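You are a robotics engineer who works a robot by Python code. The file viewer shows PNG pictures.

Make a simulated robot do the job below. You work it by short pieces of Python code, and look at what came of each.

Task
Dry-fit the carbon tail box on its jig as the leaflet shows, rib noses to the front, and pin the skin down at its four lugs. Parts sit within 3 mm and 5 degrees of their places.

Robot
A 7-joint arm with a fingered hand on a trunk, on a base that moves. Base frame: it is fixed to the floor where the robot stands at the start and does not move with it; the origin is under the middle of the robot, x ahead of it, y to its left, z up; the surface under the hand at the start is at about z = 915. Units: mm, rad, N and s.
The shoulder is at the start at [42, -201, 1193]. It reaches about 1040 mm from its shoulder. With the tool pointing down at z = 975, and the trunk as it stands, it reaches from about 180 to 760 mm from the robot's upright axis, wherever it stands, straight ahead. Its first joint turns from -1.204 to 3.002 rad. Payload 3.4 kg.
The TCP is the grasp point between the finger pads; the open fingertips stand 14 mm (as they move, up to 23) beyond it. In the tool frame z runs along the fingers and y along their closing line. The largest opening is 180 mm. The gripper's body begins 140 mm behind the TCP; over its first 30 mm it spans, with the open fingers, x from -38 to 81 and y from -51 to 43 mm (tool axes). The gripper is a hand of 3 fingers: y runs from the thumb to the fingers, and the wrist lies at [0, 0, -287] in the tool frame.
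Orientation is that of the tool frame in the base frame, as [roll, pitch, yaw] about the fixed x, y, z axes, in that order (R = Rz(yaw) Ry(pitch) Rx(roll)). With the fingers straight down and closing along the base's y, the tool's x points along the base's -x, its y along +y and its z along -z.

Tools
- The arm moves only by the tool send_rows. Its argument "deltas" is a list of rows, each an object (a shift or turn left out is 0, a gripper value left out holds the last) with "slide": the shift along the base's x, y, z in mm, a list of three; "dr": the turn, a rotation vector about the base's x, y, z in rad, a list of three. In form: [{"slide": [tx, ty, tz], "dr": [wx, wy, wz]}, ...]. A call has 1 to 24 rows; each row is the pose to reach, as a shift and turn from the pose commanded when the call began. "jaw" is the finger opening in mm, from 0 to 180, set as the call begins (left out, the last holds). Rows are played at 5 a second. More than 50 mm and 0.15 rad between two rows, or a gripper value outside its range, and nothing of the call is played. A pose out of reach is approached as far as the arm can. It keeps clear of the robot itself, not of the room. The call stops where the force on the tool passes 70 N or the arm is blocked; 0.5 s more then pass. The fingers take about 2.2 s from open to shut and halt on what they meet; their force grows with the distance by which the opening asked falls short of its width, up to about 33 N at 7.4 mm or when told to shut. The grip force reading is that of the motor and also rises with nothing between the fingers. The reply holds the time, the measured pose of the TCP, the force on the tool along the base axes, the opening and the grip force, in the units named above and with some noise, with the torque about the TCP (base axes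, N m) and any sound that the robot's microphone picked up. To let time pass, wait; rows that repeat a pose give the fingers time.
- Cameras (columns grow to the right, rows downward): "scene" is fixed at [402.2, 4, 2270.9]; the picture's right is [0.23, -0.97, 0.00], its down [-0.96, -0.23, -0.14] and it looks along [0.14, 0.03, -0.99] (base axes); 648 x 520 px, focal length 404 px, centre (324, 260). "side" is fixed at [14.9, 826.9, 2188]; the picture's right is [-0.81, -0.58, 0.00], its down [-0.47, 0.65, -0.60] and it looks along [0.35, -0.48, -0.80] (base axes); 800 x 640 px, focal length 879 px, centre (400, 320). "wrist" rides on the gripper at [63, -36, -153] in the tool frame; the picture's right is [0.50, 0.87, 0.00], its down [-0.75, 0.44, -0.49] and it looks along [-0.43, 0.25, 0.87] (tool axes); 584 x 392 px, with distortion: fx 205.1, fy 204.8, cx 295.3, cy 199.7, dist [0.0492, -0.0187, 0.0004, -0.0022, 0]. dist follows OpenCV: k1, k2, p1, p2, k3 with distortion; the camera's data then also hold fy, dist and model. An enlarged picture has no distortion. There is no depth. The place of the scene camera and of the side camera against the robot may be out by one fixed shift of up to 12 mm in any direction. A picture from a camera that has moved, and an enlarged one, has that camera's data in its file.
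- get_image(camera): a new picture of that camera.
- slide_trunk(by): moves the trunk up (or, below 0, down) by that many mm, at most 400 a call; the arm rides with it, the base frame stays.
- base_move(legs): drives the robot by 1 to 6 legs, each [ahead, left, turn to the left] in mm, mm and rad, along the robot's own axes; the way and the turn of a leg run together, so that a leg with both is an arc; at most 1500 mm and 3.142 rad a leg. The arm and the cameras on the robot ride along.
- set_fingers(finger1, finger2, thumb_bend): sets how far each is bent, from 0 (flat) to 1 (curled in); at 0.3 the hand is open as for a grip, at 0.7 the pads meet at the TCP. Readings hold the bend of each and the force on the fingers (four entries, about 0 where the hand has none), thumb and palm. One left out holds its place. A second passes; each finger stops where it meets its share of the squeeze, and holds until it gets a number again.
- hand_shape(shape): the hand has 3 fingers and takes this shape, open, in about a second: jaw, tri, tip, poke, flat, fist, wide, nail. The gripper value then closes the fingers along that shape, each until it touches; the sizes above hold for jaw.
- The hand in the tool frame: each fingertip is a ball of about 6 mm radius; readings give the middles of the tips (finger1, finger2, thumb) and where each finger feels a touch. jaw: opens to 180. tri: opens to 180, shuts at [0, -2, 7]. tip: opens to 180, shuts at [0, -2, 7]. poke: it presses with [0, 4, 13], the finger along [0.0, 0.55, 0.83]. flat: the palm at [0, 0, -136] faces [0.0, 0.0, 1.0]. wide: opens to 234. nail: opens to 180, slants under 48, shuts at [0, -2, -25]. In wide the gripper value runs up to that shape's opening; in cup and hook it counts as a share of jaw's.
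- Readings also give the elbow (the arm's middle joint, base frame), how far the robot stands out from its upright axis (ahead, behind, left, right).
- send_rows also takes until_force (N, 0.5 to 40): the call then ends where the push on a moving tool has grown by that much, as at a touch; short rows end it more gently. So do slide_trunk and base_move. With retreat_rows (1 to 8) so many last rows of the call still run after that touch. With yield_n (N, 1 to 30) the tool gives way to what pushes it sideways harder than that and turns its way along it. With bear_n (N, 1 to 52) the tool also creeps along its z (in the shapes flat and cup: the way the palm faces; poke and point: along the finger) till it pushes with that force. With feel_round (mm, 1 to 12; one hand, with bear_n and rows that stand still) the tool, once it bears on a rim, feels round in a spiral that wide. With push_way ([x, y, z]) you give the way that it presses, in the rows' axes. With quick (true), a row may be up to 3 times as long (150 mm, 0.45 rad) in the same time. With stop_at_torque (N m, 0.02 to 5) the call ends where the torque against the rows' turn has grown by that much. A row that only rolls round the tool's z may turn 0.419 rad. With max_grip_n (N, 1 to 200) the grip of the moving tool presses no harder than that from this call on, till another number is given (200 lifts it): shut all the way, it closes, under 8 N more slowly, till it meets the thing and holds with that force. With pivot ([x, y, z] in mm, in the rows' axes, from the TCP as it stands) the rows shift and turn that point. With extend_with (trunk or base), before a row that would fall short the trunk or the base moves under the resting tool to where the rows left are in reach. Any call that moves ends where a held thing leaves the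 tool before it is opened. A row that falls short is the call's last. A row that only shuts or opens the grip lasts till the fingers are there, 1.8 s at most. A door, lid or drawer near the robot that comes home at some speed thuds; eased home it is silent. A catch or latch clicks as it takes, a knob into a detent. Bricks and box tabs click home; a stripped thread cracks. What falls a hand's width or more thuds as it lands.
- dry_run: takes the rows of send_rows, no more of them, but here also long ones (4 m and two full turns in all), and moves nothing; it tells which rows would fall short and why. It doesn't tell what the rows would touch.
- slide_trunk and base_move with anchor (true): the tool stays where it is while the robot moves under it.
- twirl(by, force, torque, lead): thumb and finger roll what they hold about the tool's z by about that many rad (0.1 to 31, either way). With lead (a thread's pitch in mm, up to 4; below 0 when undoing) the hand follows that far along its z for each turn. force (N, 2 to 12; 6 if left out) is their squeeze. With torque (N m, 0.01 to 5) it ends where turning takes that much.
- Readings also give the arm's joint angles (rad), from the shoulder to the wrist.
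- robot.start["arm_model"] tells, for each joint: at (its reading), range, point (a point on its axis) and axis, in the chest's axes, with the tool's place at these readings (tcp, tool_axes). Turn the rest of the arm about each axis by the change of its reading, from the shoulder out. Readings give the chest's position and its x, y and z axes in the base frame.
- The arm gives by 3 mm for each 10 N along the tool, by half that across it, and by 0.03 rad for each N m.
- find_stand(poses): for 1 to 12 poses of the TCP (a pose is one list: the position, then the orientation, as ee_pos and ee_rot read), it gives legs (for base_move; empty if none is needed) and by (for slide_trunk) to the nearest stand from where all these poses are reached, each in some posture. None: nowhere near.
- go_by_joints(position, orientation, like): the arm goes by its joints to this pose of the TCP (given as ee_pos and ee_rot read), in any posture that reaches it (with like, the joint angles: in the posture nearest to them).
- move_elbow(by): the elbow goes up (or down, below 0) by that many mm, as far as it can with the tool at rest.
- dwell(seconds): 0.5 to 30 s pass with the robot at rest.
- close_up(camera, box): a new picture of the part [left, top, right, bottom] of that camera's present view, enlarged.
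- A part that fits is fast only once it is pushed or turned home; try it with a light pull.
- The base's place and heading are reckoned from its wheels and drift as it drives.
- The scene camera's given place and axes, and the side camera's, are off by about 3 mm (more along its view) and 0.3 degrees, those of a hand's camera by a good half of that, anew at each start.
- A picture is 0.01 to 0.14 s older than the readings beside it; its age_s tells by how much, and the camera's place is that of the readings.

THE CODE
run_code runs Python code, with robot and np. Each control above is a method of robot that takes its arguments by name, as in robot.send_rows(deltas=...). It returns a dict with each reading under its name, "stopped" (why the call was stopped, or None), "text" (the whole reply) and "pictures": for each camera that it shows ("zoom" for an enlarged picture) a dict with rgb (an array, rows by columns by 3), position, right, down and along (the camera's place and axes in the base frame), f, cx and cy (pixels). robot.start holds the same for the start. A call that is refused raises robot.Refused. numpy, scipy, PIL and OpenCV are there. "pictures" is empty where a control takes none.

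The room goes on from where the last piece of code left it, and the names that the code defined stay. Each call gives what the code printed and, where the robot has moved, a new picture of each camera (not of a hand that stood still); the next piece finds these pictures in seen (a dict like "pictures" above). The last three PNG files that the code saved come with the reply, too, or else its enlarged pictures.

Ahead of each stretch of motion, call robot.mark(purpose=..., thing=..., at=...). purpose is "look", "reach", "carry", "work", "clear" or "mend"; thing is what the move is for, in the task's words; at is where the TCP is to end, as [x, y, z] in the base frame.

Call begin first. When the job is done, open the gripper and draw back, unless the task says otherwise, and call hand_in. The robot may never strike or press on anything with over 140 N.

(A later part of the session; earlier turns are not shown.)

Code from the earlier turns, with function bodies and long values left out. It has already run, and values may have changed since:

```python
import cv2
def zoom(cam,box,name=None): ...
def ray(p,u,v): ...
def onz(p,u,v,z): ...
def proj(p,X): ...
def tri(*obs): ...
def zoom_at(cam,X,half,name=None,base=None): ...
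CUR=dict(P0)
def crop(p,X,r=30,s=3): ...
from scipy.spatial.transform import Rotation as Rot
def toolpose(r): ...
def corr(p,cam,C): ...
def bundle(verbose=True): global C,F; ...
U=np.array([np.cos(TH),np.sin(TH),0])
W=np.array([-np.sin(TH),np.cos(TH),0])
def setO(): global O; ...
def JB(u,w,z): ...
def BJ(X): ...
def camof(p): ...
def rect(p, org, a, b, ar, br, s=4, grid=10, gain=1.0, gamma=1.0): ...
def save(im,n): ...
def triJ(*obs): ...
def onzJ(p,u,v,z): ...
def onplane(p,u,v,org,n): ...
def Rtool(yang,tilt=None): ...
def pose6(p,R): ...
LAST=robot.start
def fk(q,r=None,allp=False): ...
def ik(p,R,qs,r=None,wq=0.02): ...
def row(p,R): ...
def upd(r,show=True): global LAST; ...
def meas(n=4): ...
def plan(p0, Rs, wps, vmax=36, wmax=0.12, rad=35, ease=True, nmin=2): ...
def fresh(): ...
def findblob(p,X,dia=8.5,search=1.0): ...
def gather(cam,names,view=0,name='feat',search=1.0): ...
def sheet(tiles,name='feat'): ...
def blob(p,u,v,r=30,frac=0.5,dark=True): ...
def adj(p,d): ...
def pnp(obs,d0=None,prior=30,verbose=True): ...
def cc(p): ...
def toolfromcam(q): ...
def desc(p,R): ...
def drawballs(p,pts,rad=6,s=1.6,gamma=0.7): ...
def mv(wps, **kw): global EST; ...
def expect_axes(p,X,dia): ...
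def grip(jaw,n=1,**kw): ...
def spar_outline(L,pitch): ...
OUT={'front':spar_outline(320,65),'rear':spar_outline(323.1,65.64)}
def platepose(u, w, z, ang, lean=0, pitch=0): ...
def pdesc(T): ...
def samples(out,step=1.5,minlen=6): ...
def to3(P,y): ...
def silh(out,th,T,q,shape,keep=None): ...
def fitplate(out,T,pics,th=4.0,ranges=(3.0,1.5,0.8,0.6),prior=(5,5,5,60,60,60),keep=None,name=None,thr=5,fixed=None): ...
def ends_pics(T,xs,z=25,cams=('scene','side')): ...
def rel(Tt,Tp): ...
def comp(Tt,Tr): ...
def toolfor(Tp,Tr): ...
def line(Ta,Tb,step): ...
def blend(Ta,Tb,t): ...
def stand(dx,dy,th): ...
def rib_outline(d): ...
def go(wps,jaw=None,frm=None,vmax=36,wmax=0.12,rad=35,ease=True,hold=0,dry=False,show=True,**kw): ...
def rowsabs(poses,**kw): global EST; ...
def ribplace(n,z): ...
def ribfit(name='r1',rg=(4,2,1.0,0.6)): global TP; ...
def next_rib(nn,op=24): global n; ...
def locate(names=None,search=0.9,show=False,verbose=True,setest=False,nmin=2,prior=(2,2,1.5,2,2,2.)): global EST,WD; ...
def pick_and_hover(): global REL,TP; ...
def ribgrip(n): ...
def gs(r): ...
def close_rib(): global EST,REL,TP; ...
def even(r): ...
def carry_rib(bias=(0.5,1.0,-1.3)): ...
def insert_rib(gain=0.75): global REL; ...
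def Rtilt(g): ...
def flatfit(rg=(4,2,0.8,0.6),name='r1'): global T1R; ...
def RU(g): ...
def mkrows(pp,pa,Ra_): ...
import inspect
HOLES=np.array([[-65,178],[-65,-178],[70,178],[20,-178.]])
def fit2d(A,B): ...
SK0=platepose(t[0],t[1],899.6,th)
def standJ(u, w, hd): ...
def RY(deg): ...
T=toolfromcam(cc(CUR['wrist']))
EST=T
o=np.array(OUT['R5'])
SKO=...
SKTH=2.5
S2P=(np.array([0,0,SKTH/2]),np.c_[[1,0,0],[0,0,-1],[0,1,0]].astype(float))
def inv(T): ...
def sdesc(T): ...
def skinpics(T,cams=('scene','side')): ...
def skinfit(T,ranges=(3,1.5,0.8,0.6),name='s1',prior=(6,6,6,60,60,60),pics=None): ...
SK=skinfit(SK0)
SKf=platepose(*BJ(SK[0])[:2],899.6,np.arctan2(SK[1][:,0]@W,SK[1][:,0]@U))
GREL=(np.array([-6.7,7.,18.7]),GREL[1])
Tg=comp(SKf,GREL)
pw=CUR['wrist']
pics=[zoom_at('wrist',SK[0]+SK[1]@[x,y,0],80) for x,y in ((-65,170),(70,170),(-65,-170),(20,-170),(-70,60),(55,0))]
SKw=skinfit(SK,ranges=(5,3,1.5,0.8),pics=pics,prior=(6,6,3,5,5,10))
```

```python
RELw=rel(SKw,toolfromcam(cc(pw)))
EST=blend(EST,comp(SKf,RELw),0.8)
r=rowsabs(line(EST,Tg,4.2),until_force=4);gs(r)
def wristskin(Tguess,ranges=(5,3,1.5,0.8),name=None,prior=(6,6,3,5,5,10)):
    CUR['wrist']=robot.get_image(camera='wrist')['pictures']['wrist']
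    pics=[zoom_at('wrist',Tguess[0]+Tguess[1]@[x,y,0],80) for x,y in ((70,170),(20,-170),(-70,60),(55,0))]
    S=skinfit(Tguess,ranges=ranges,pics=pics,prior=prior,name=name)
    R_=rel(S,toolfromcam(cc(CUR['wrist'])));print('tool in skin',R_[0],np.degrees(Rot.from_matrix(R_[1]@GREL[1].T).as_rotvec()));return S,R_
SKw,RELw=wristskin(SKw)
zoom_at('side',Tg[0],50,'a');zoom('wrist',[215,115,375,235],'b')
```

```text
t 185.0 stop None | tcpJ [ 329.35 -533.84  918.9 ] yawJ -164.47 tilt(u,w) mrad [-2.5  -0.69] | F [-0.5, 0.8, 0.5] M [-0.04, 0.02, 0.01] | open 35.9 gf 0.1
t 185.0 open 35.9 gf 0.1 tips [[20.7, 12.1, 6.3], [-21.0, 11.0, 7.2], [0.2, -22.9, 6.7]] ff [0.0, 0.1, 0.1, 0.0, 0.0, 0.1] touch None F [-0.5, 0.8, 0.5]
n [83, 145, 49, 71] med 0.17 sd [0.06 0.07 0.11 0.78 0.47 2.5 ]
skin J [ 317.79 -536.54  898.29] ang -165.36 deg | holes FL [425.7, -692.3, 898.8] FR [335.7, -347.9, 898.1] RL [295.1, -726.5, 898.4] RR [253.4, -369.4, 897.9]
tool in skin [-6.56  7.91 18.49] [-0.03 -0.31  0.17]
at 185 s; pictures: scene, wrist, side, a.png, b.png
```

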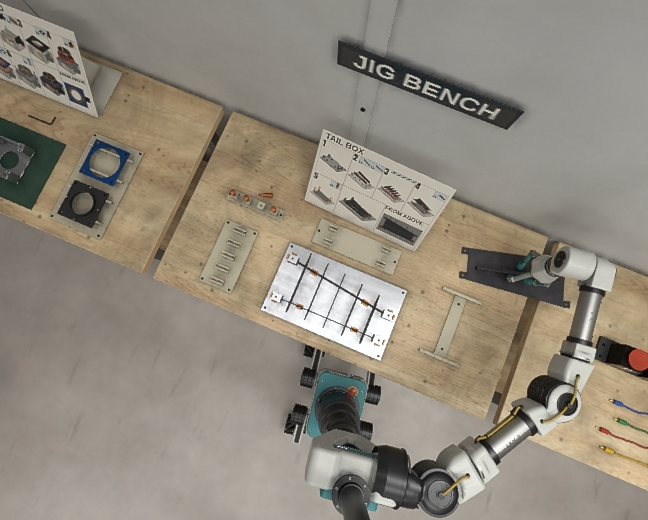

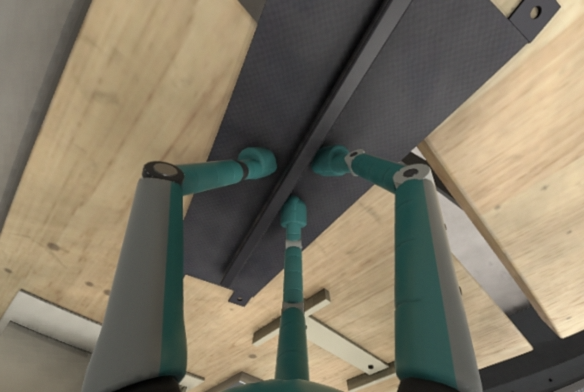

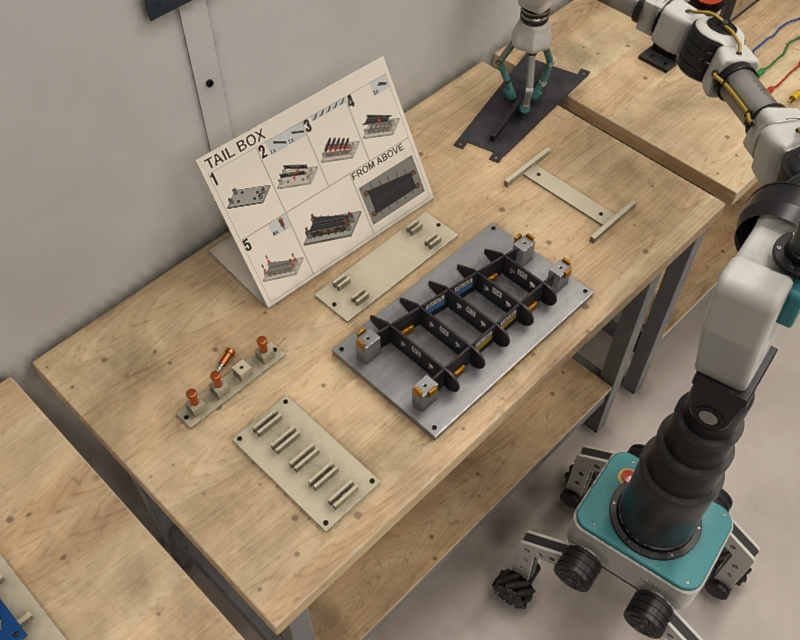

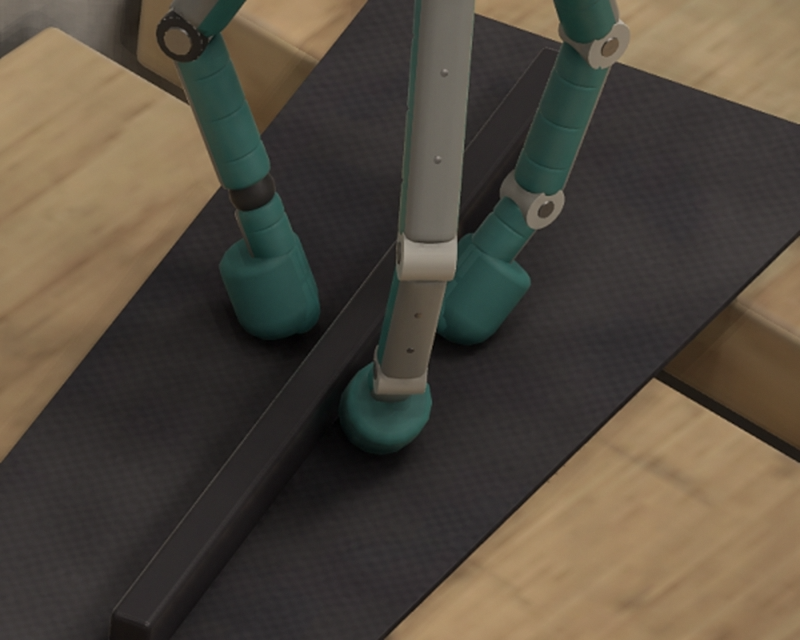

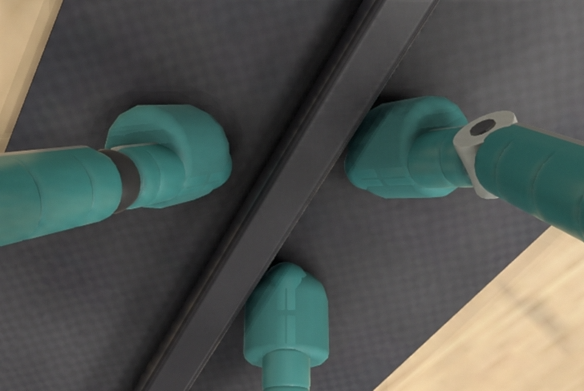

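```python
r=robot.send_rows(deltas=[{'slide':[0,0,0]}]*2,jaw=0,max_grip_n=12);upd(r,False);gs(r)
if r['finger forces'][4]<8:
    r=robot.dwell(seconds=0.6);upd(r,False);gs(r)
SKw,RELw=wristskin(SKw)
zoom_at('side',Tg[0],50,'a');zoom('wrist',[215,115,375,235],'b')
```

```text
t 186.8 open 14.8 gf 11.8 tips [[3.8, 6.0, 5.9], [-6.3, 6.2, 5.0], [0.0, -14.3, 5.6]] ff [7.4, 6.3, 0.0, 0.0, 10.4, 0.0] touch [[2.9, 2.8, 5.5], [-4.8, 2.9, 5.7], [-0.4, -11.0, 6.3]] F [0.3, 0.3, -0.3]
n [82, 134, 48, 68] med 0.17 sd [0.07 0.08 0.11 0.82 0.51 2.76]
skin J [ 318.25 -536.55  898.67] ang -165.34 deg | holes FL [426.2, -692.3, 899.0] FR [336.1, -347.9, 898.7] RL [295.6, -726.5, 898.6] RR [253.8, -369.4, 898.5]
tool in skin [-5.66  8.67 17.85] [-0.   -0.26  0.1 ]
at 187 s; pictures: scene, wrist, side, a.png, b.png
```

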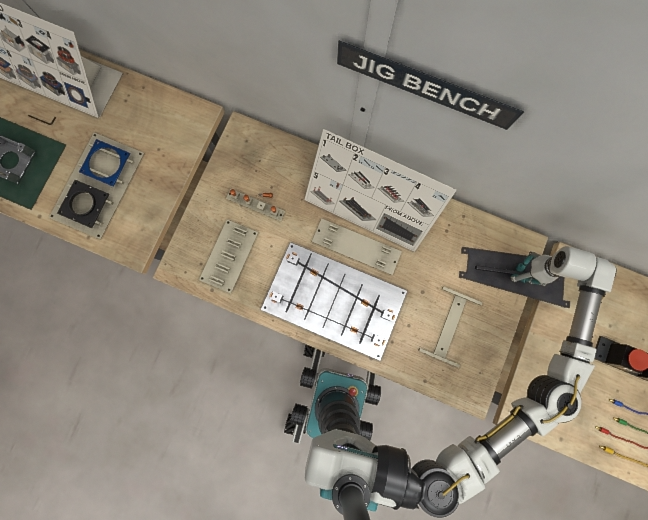

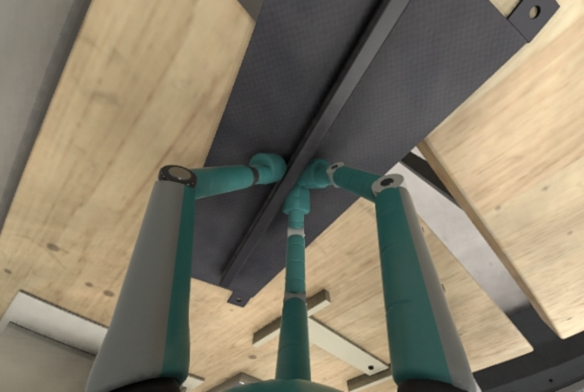

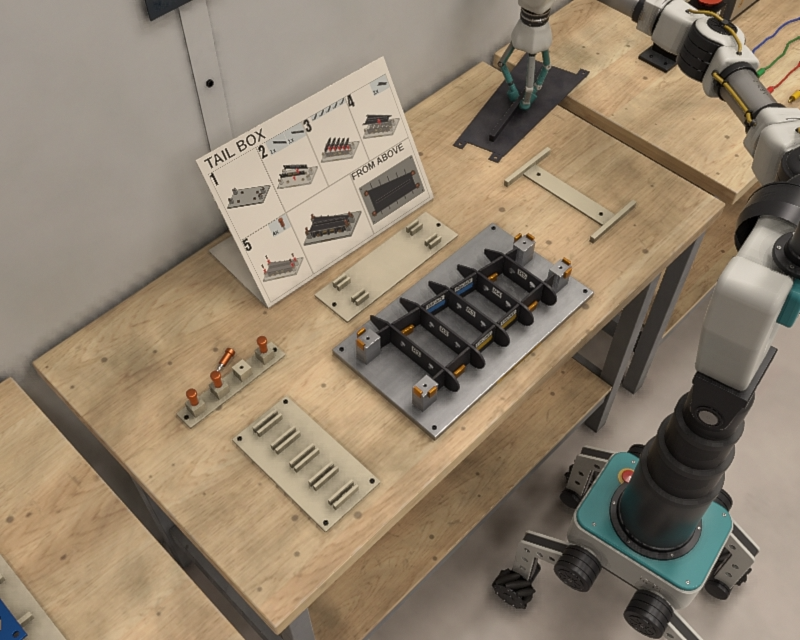

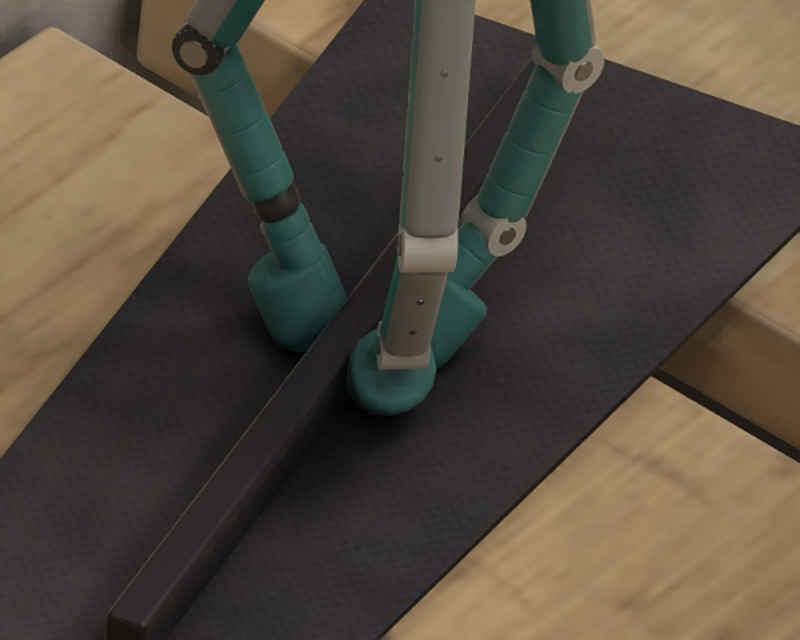

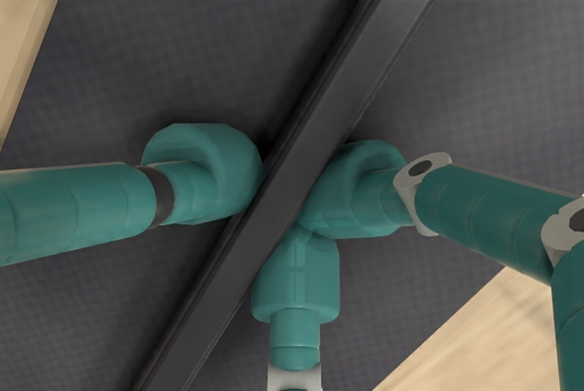

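```python
EST=blend(EST,comp(SKf,RELw),0.7)
SKT=platepose(0,0,964.4,0.)
robot.mark(purpose='carry',thing='skin',at=[float(v) for v in comp(SKT,RELw)[0]])
r=rowsabs([(EST[0]+[0,0,h],EST[1]) for h in (2,6,13,22,32,40,45)]);gs(r)
fresh()
S=skinfit(comp(EST,inv(RELw)),ranges=(8,4,1.5,0.8,0.6));print(rel(S,EST)[0])
```

```text
t 188.9 stop None | tcpJ [ 328.42 -533.08  962.5 ] yawJ -164.58 tilt(u,w) mrad [-2.5  -0.69] | F [0.3, 0.6, -3.1] M [0.0, 0.0, 0.0] | open 14.2 gf 11.9
t 188.9 open 14.2 gf 11.9 tips [[4.0, 4.2, 5.8], [-6.2, 3.9, 4.4], [-0.9, -14.3, 6.7]] ff [10.0, 7.5, 0.0, 0.0, 15.0, 0.0] touch [[3.2, 0.5, 6.2], [-5.1, 0.6, 5.4], [-0.2, -12.0, 6.9]] F [0.3, 0.6, -3.1]
n [425, 418, 356, 368] med 0.39 sd [0.05 0.12 0.12 0.5  0.33 0.8 ]
skin J [ 316.08 -534.88  943.24] ang -165.98 deg | holes FL [422.3, -691.8, 944.5] FR [335.9, -346.5, 938.9] RL [291.4, -724.5, 947.7] RR [253.5, -367.1, 940.9]
[-2.26 10.16 19.36]
at 189 s; pictures: scene, wrist, side, s1.png
```

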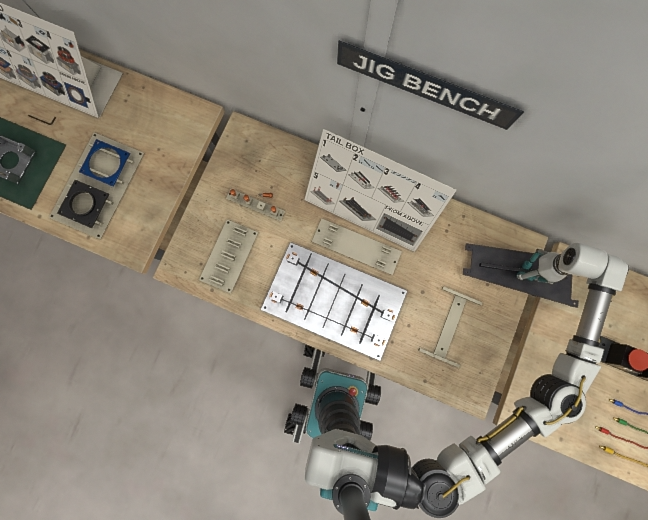

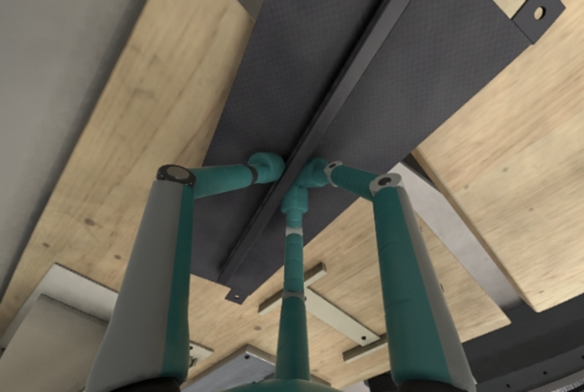

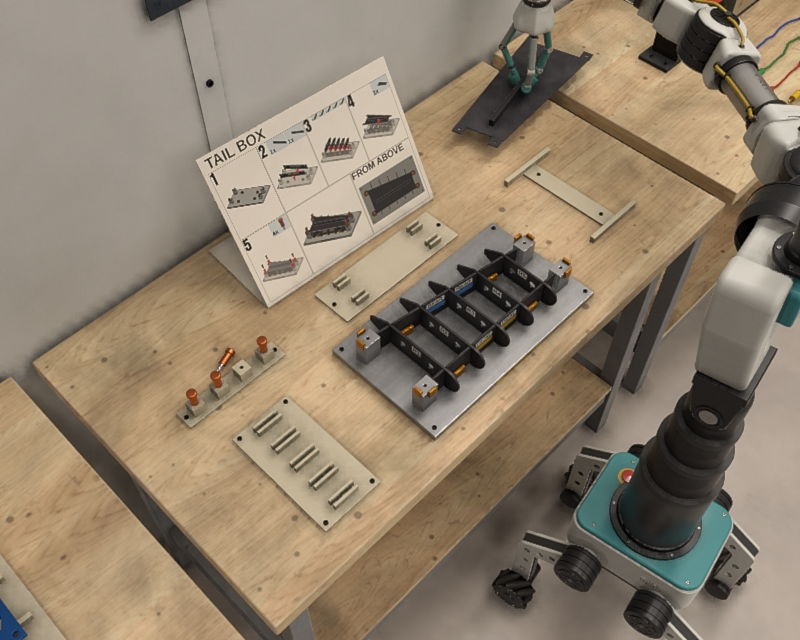

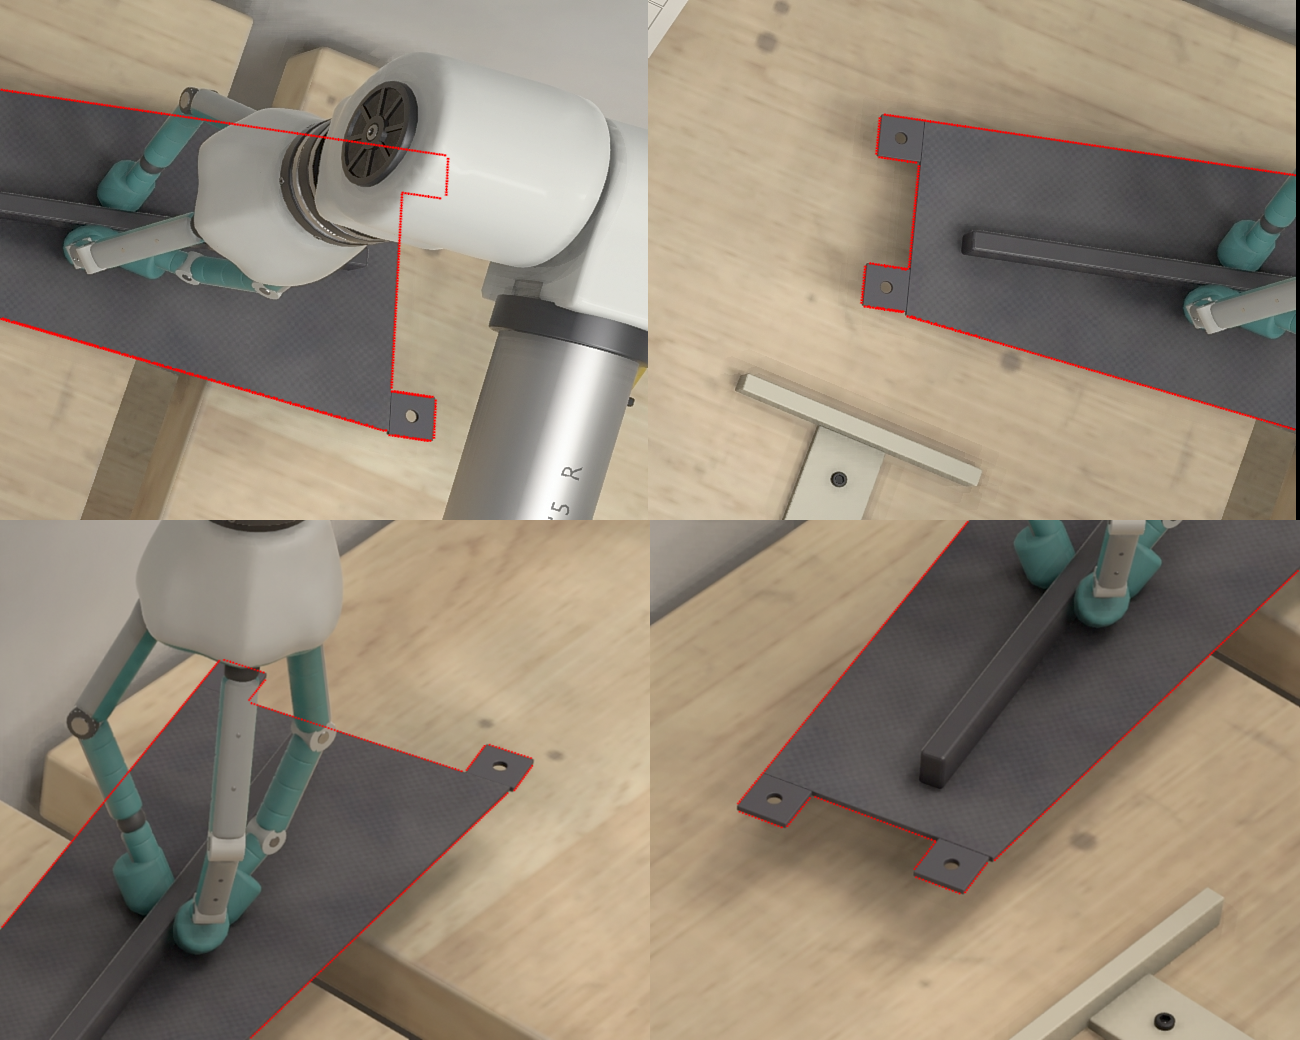

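```python
REL=rel(EST,S)
Th=toolfor(platepose(0,0,990,0.),REL);print(desc(*Th))
def Rmid(t): return blend(EST,Th,t)[1]
print(np.degrees(Rot.from_matrix(Th[1]@EST[1].T).as_rotvec()))
wps=[(EST[0]+[0,0,35]-20*U,Rmid(0.0)),(JB(140,-440,1030),Rmid(0.32)),(JB(20,-220,1035),Rmid(0.72)),(Th[0]+[0,0,22],Th[1]),Th]
pts=plan(*EST,wps,vmax=32,wmax=0.11,rad=45);print(len(pts))
im=np.full((800,1300,3),255,np.uint8)
f=lambda X:(int(500-BJ(X)[1]),int(500-BJ(X)[0]*0.9))
q=np.array(LAST['joint angles'])
for p_,R_ in pts:
    S_=comp((p_,R_),REL);P=np.c_[SKO,np.zeros(len(SKO))]@S_[1].T+S_[0];J=np.array([BJ(x) for x in P])
    cv2.polylines(im,[np.array([f(x) for x in P])],True,(0,0,200),1)
    q,e=ik(p_,R_,q)
    print(BJ(p_).round(),'zmin %.0f umax %.0f umin %.0f'%(J[:,2].min(),J[:,0].max(),J[:,0].min()),q.round(2),round(e,1))
cv2.line(im,f(JB(281,229,0)),f(JB(261,-190,0)),(255,0,0),2);cv2.rectangle(im,f(JB(124,215,0)),f(JB(-124,-215,0)),(0,150,0),2)
cv2.circle(im,f(JB(-400,-190,0)),110,(0,0,0),2);save(im,'a')
mv(wps,vmax=32,wmax=0.11,rad=45,dry=True)
```

```text
J [  -2.26   10.16 1009.36] yaw 0.74 tilt [-19.97 -15.73]
[  1.98   1.25 165.96]
31
[ 315. -544.  973.] zmin 949 umax 431 umin 233 [ 1.6   0.87 -1.31  0.84 -1.75  1.74 -0.14] 0.0
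[ 302. -541.  989.] zmin 965 umax 422 umin 216 [ 1.62  0.9  -1.3   0.91 -1.74  1.77 -0.12] 0.0
[ 285. -533. 1000.] zmin 976 umax 415 umin 185 [ 1.62  0.94 -1.3   1.01 -1.72  1.8  -0.14] 0.0
[ 266. -521. 1005.] zmin 981 umax 411 umin 149 [ 1.62  0.98 -1.29  1.11 -1.7   1.81 -0.17] 0.0
[ 248. -509. 1008.] zmin 985 umax 405 umin 113 [ 1.61  1.01 -1.29  1.21 -1.68  1.82 -0.21] 0.0
[ 229. -497. 1012.] zmin 989 umax 398 umin 79 [ 1.61  1.03 -1.28  1.3  -1.65  1.83 -0.26] 0.0
[ 210. -485. 1016.] zmin 993 umax 389 umin 47 [ 1.61  1.06 -1.28  1.38 -1.63  1.84 -0.3 ] 0.0
[ 192. -473. 1020.] zmin 997 umax 377 umin 16 [ 1.61  1.07 -1.27  1.46 -1.61  1.85 -0.35] 0.0
[ 173. -461. 1023.] zmin 1001 umax 364 umin -12 [ 1.61  1.09 -1.27  1.53 -1.59  1.86 -0.39] 0.0
[ 155. -449. 1027.] zmin 1005 umax 349 umin -38 [ 1.61  1.1  -1.26  1.6  -1.57  1.87 -0.44] 0.0
[ 140. -433. 1029.] zmin 1008 umax 334 umin -59 [ 1.61  1.1  -1.26  1.66 -1.55  1.87 -0.48] 0.0
[ 127. -415. 1031.] zmin 1009 umax 320 umin -76 [ 1.61  1.08 -1.25  1.7  -1.53  1.88 -0.52] 0.0
[ 115. -395. 1031.] zmin 1010 umax 305 umin -88 [ 1.61  1.05 -1.25  1.74 -1.52  1.88 -0.56] 0.0
[ 104. -375. 1031.] zmin 1010 umax 288 umin -97 [ 1.61  1.02 -1.25  1.78 -1.51  1.88 -0.6 ] 0.0
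[  93. -354. 1032.] zmin 1011 umax 277 umin -111 [ 1.61  0.99 -1.25  1.81 -1.5   1.88 -0.64] 0.0
[  82. -334. 1032.] zmin 1011 umax 273 umin -127 [ 1.61  0.95 -1.25  1.84 -1.49  1.88 -0.68] 0.0
[  71. -314. 1033.] zmin 1012 umax 267 umin -142 [ 1.61  0.91 -1.25  1.86 -1.48  1.88 -0.72] 0.0
[  60. -293. 1033.] zmin 1012 umax 258 umin -154 [ 1.61  0.87 -1.25  1.88 -1.47  1.88 -0.76] 0.0
[  49. -273. 1034.] zmin 1013 umax 247 umin -163 [ 1.62  0.82 -1.25  1.9  -1.46  1.88 -0.81] 0.0
[  38. -253. 1034.] zmin 1013 umax 234 umin -170 [ 1.62  0.77 -1.25  1.91 -1.46  1.88 -0.85] 0.0
[  28. -231. 1035.] zmin 1014 umax 220 umin -174 [ 1.62  0.71 -1.26  1.91 -1.45  1.88 -0.9 ] 0.0
[  20. -206. 1035.] zmin 1014 umax 206 umin -172 [ 1.62  0.64 -1.26  1.9  -1.45  1.87 -0.95] 0.0
[  16. -178. 1034.] zmin 1014 umax 193 umin -166 [ 1.63  0.57 -1.27  1.86 -1.46  1.87 -1.01] 0.0
[  13. -147. 1034.] zmin 1013 umax 179 umin -156 [ 1.63  0.48 -1.28  1.82 -1.47  1.86 -1.08] 0.0
[  10. -117. 1033.] zmin 1013 umax 164 umin -144 [ 1.64  0.4  -1.29  1.76 -1.48  1.86 -1.17] 0.0
[   7.  -86. 1033.] zmin 1013 umax 147 umin -130 [ 1.65  0.32 -1.3   1.71 -1.5   1.85 -1.25] 0.0
[   4.  -56. 1032.] zmin 1012 umax 128 umin -115 [ 1.65  0.25 -1.31  1.64 -1.51  1.85 -1.35] 0.0
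[   1.  -26. 1031.] zmin 1012 umax 108 umin -98 [ 1.66  0.17 -1.32  1.57 -1.52  1.84 -1.45] 0.0
[  -1.   -1. 1027.] zmin 1008 umax 90 umin -84 [ 1.66  0.11 -1.34  1.51 -1.53  1.83 -1.54] 0.0
[  -2.   10. 1019.] zmin 1000 umax 82 umin -77 [ 1.65  0.08 -1.35  1.48 -1.55  1.82 -1.58] 0.0
[  -2.   10. 1009.] zmin 990 umax 82 umin -77 [ 1.64  0.08 -1.36  1.49 -1.56  1.81 -1.58] 0.0
31 rows: every row is in reach
at 189 s; pictures: scene, wrist, side, a.png
```

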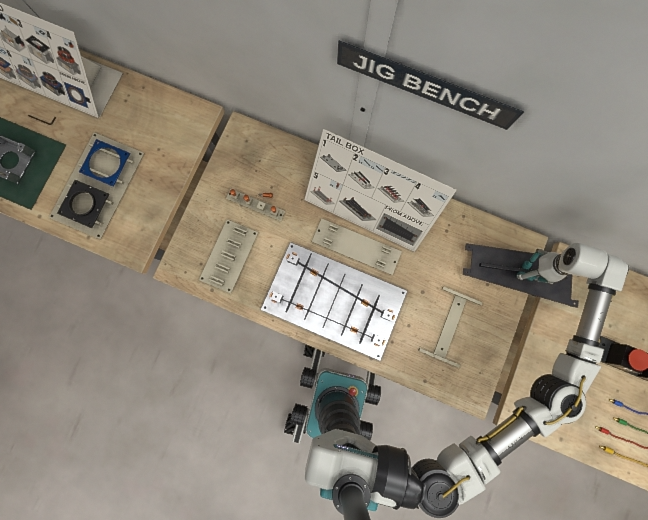

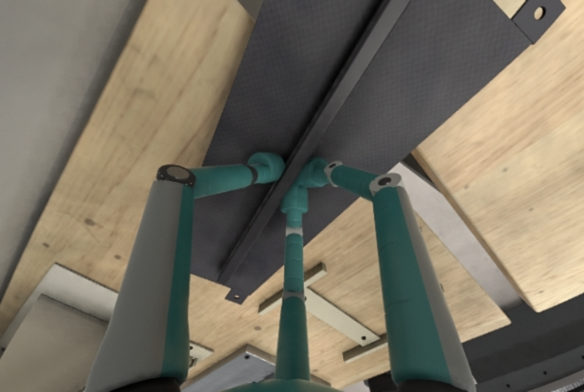

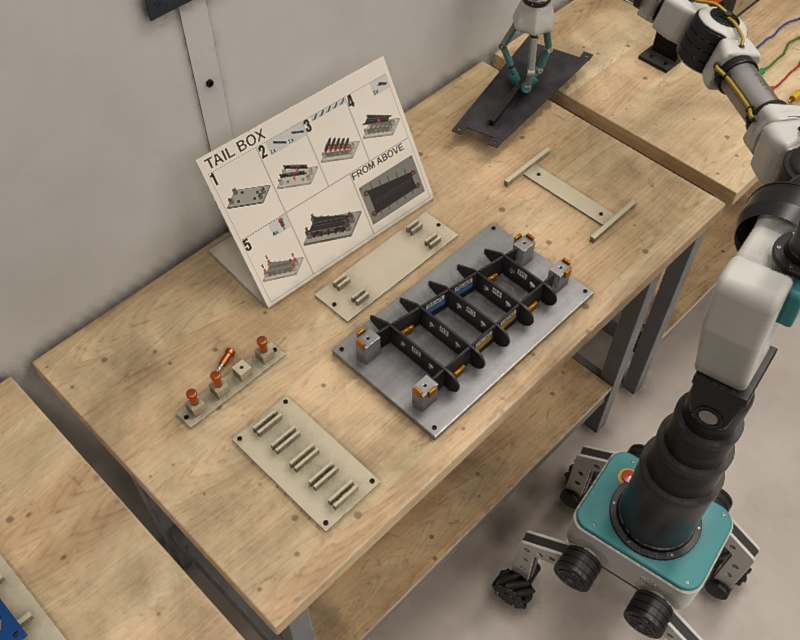

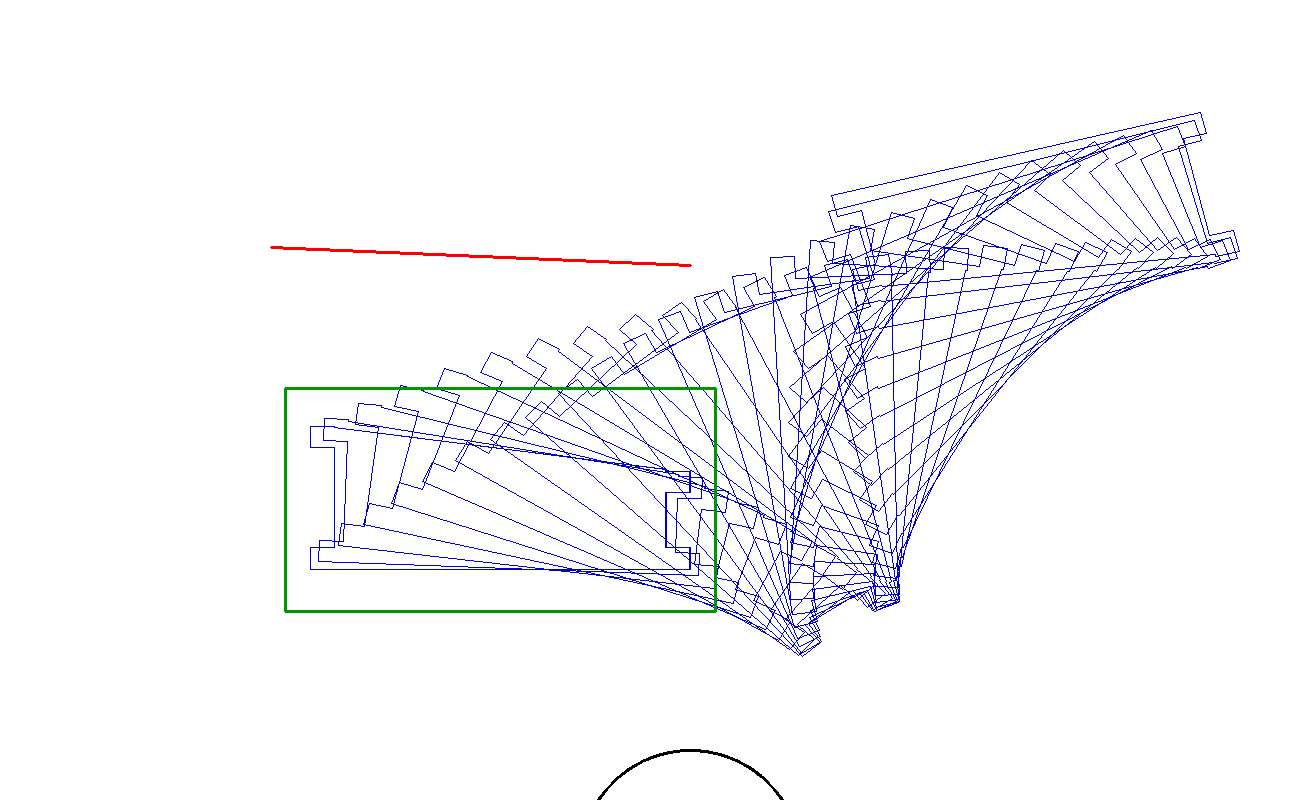

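```python
Th=toolfor(platepose(0,0,988,0.),REL)
wps=[(EST[0]+[0,0,32]-24*U,Rmid(0.03)),(JB(140,-440,1026),Rmid(0.33)),(JB(20,-220,1032),Rmid(0.68)),(Th[0]+[0,0,20]-12*W,Rmid(0.985)),Th]
for vm,wm in ((40,0.13),(42,0.135),(44,0.137),(45,0.138)):
    pts=plan(*EST,wps,vmax=vm,wmax=wm,rad=45)
    P=[EST]+pts;st=[(np.linalg.norm(b[0]-a[0]),Rot.from_matrix(b[1]@a[1].T).magnitude()) for a,b in zip(P,P[1:])]
    print(vm,wm,len(pts),np.max(st,0))
    if len(pts)<=24: break
assert len(pts)<=24 and np.max(st,0)[1]<0.149 and np.max(st,0)[0]<49.5
r=mv(wps,vmax=vm,wmax=wm,rad=45);gs(r)
fresh()
S=skinfit(comp(EST,REL),ranges=(8,4,1.5,0.8,0.6));print(rel(S,EST)[0])
```

```text
40 0.13 25 [32.05  0.13]
42 0.135 24 [33.51  0.13]
t 194.3 stop None | tcpJ [  -1.03   16.61 1009.6 ] yawJ 0.98 tilt(u,w) mrad [-24.34 -14.42] | F [0.0, 0.3, -3.2] M [0.01, 0.0, -0.03] | open 13.3 gf 11.7
t 194.3 open 13.3 gf 11.7 tips [[4.0, 4.2, 5.8], [-7.2, 3.7, 6.0], [-0.9, -14.3, 6.7]] ff [10.1, 8.3, 0.1, 0.0, 16.1, 0.1] touch [[3.0, -0.3, 6.9], [-5.4, -0.3, 5.6], [-0.1, -12.1, 7.3]] F [0.0, 0.3, -3.2]
n [690, 572, 182, 180] med 0.36 sd [0.03 0.08 0.07 0.64 0.27 1.05]
skin J [  2.46   1.88 989.3 ] ang -2.19 deg | holes FL [-55.6, 182.2, 995.4] FR [-69.4, -173.4, 985.0] RL [79.3, 177.0, 993.6] RR [15.6, -176.7, 983.8]
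[-5.27  8.62 17.75]
at 194 s; pictures: scene, wrist, side, s1.png
```

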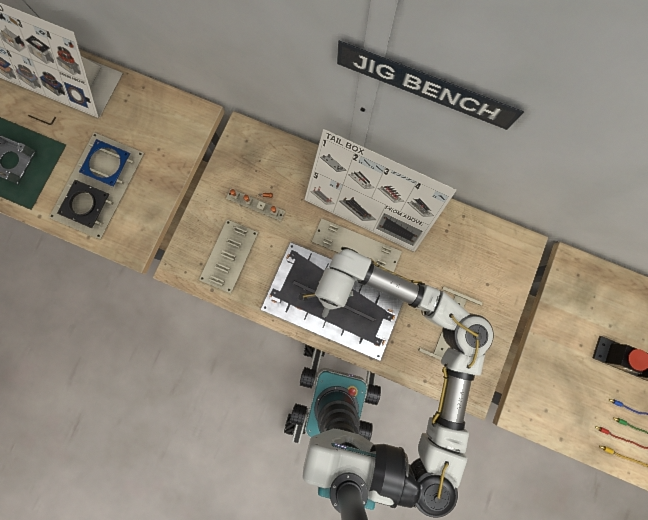

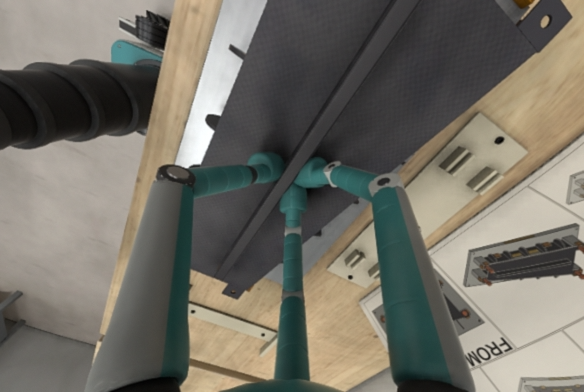

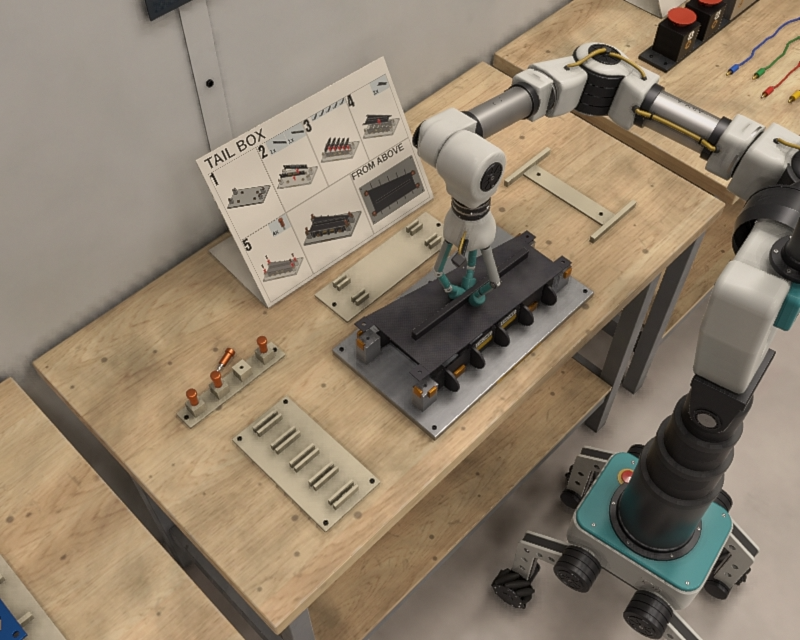

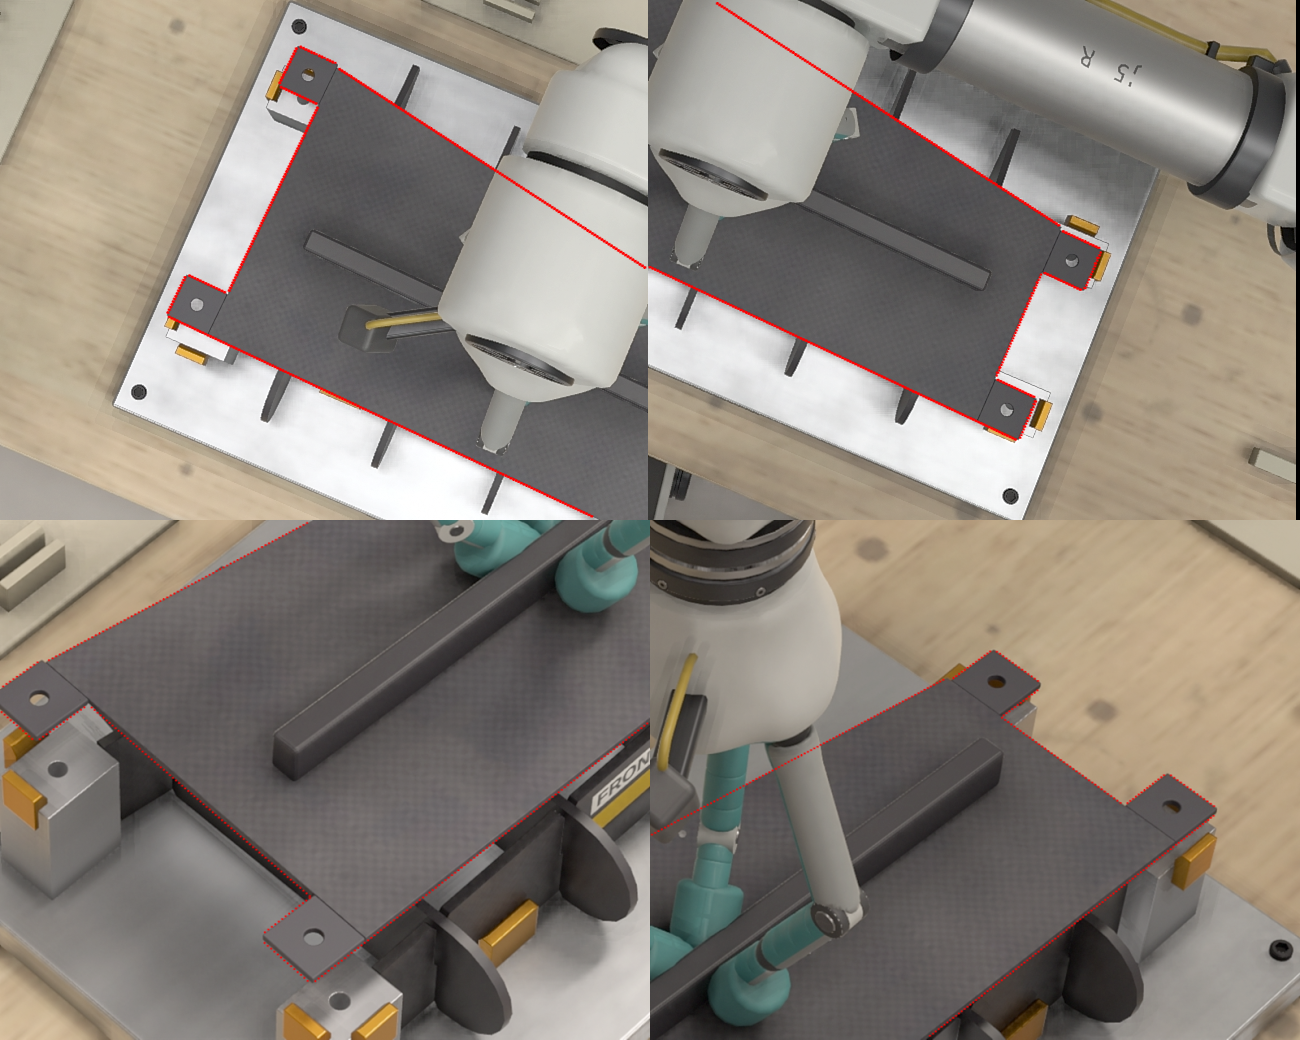

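```python
REL=blend(REL,rel(EST,S),0.92)
T1=toolfor(platepose(0,0,976.5,0.),REL)
n_=6;ts=[0.08,0.28,0.55,0.8,0.95,1.0]
r=rowsabs([blend(EST,T1,t) for t in ts],until_force=3);gs(r)
fresh()
S=skinfit(comp(EST,REL),ranges=(4,1.5,0.8,0.6));print(rel(S,EST)[0])
```

```text
t 196.5 stop None | tcpJ [ -3.15  14.66 995.1 ] yawJ 3.20 tilt(u,w) mrad [-13.25 -41.8 ] | F [-0.4, -0.5, -3.1] M [0.01, -0.01, 0.0] | open 13.3 gf 12.0
t 196.5 open 13.3 gf 12.0 tips [[4.0, 4.2, 5.8], [-7.2, 3.7, 6.0], [-0.9, -14.3, 6.7]] ff [10.0, 8.3, 0.1, 0.1, 16.1, 0.1] touch [[3.1, -0.8, 7.1], [-5.9, -0.4, 6.5], [-0.9, -11.8, 6.6]] F [-0.4, -0.5, -3.1]
n [677, 576, 203, 179] med 0.42 sd [0.03 0.1  0.06 0.5  0.29 1.52]
skin J [  0.17   0.98 975.48] ang -0.11 deg | holes FL [-64.5, 179.1, 976.6] FR [-65.2, -176.9, 974.7] RL [70.5, 178.8, 976.2] RR [19.8, -177.1, 974.5]
[-5.28  7.86 18.84]
at 197 s; pictures: scene, wrist, side, s1.png
```

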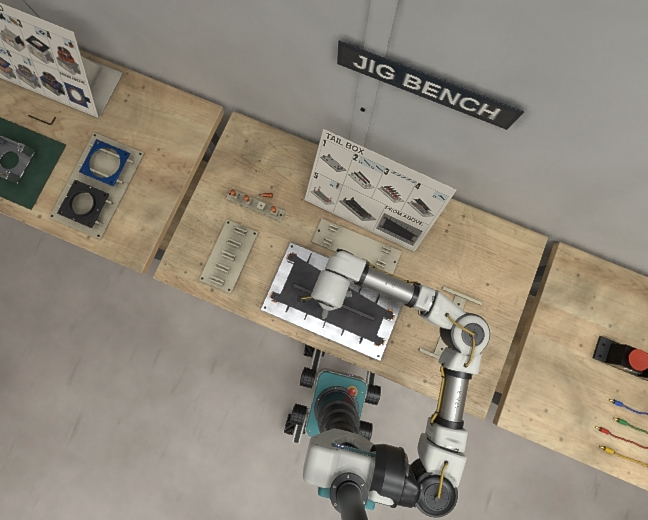

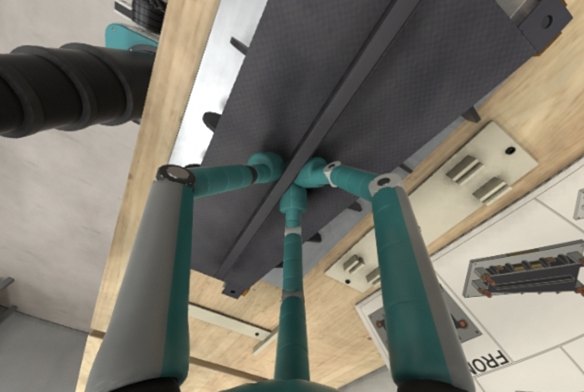

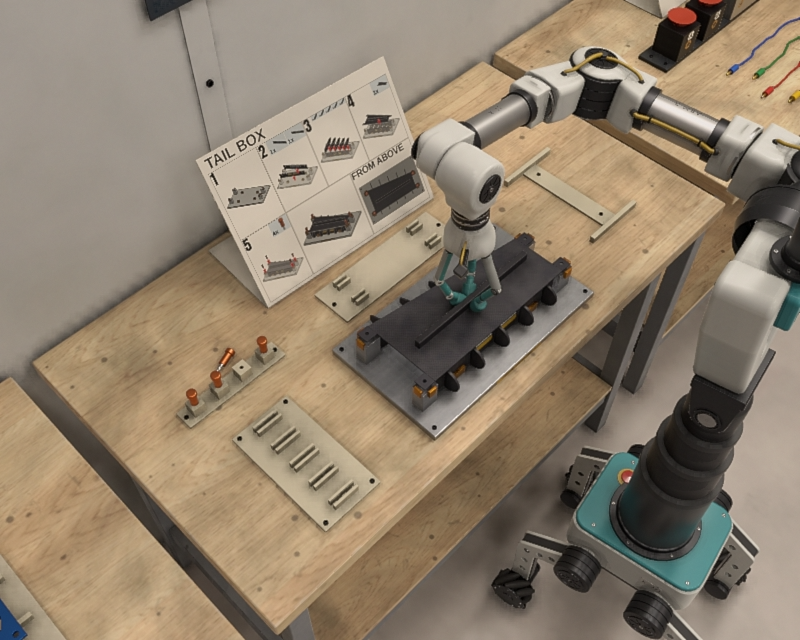

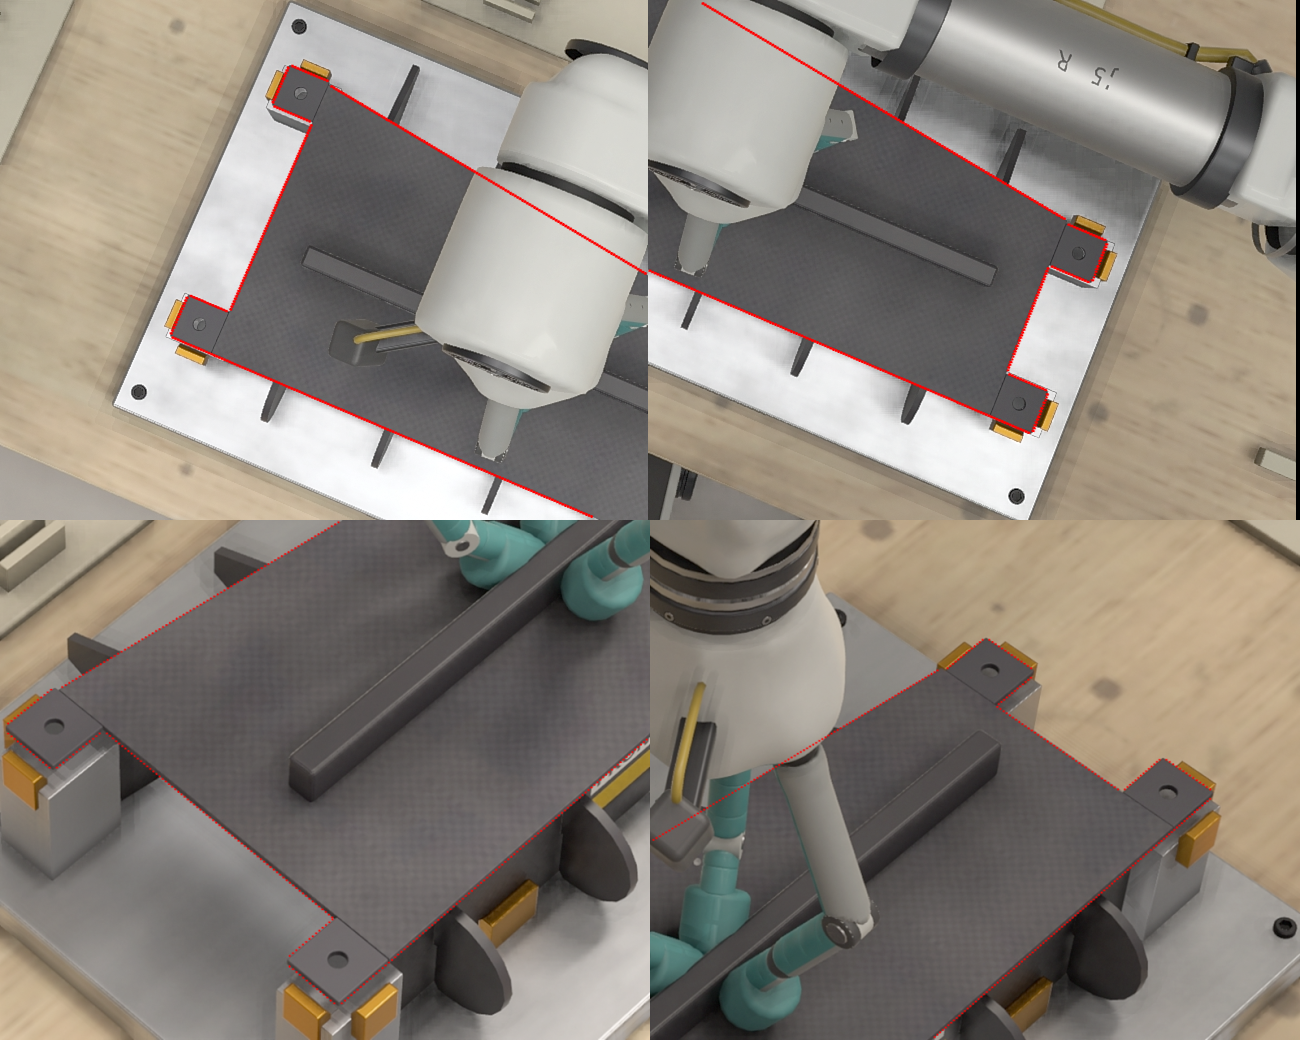

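```python
REL=blend(REL,rel(EST,S),0.7)
T1=toolfor(platepose(0,0.2,972.5,0.),REL);T2=toolfor(platepose(0,0.2,961.8,0.),REL)
r=rowsabs([blend(EST,T1,0.5),T1]+line(T1,T2,2.7),until_force=6);gs(r)
fresh()
S=skinfit(platepose(0,0,964.4,0.),ranges=(3,1.5,0.8,0.6));print(rel(S,EST)[0])
```

```text
t 197.9 stop None | tcpJ [ -3.83  14.45 984.  ] yawJ 3.20 tilt(u,w) mrad [-13.25 -41.8 ] | F [0.1, -1.7, 2.6] M [-0.01, 0.01, 0.02] | open 13.4 gf 11.6
t 197.9 open 13.4 gf 11.6 tips [[4.0, 4.2, 5.8], [-7.2, 3.7, 6.0], [-0.9, -14.3, 6.7]] ff [10.8, 8.8, 0.0, 0.0, 16.5, 0.0] touch [[3.7, 0.6, 6.1], [-5.9, -0.1, 6.2], [0.4, -11.8, 7.7]] F [0.1, -1.7, 2.6]
n [656, 641, 189, 154] med 0.39 sd [0.03 0.09 0.06 0.56 0.3  1.37]
skin J [  0.16   0.41 964.82] ang -0.02 deg | holes FL [-64.8, 178.4, 965.2] FR [-64.9, -177.6, 964.8] RL [70.2, 178.4, 964.9] RR [20.1, -177.6, 964.5]
[-5.41  7.94 15.51]
at 198 s; pictures: scene, wrist, side, s1.png
```

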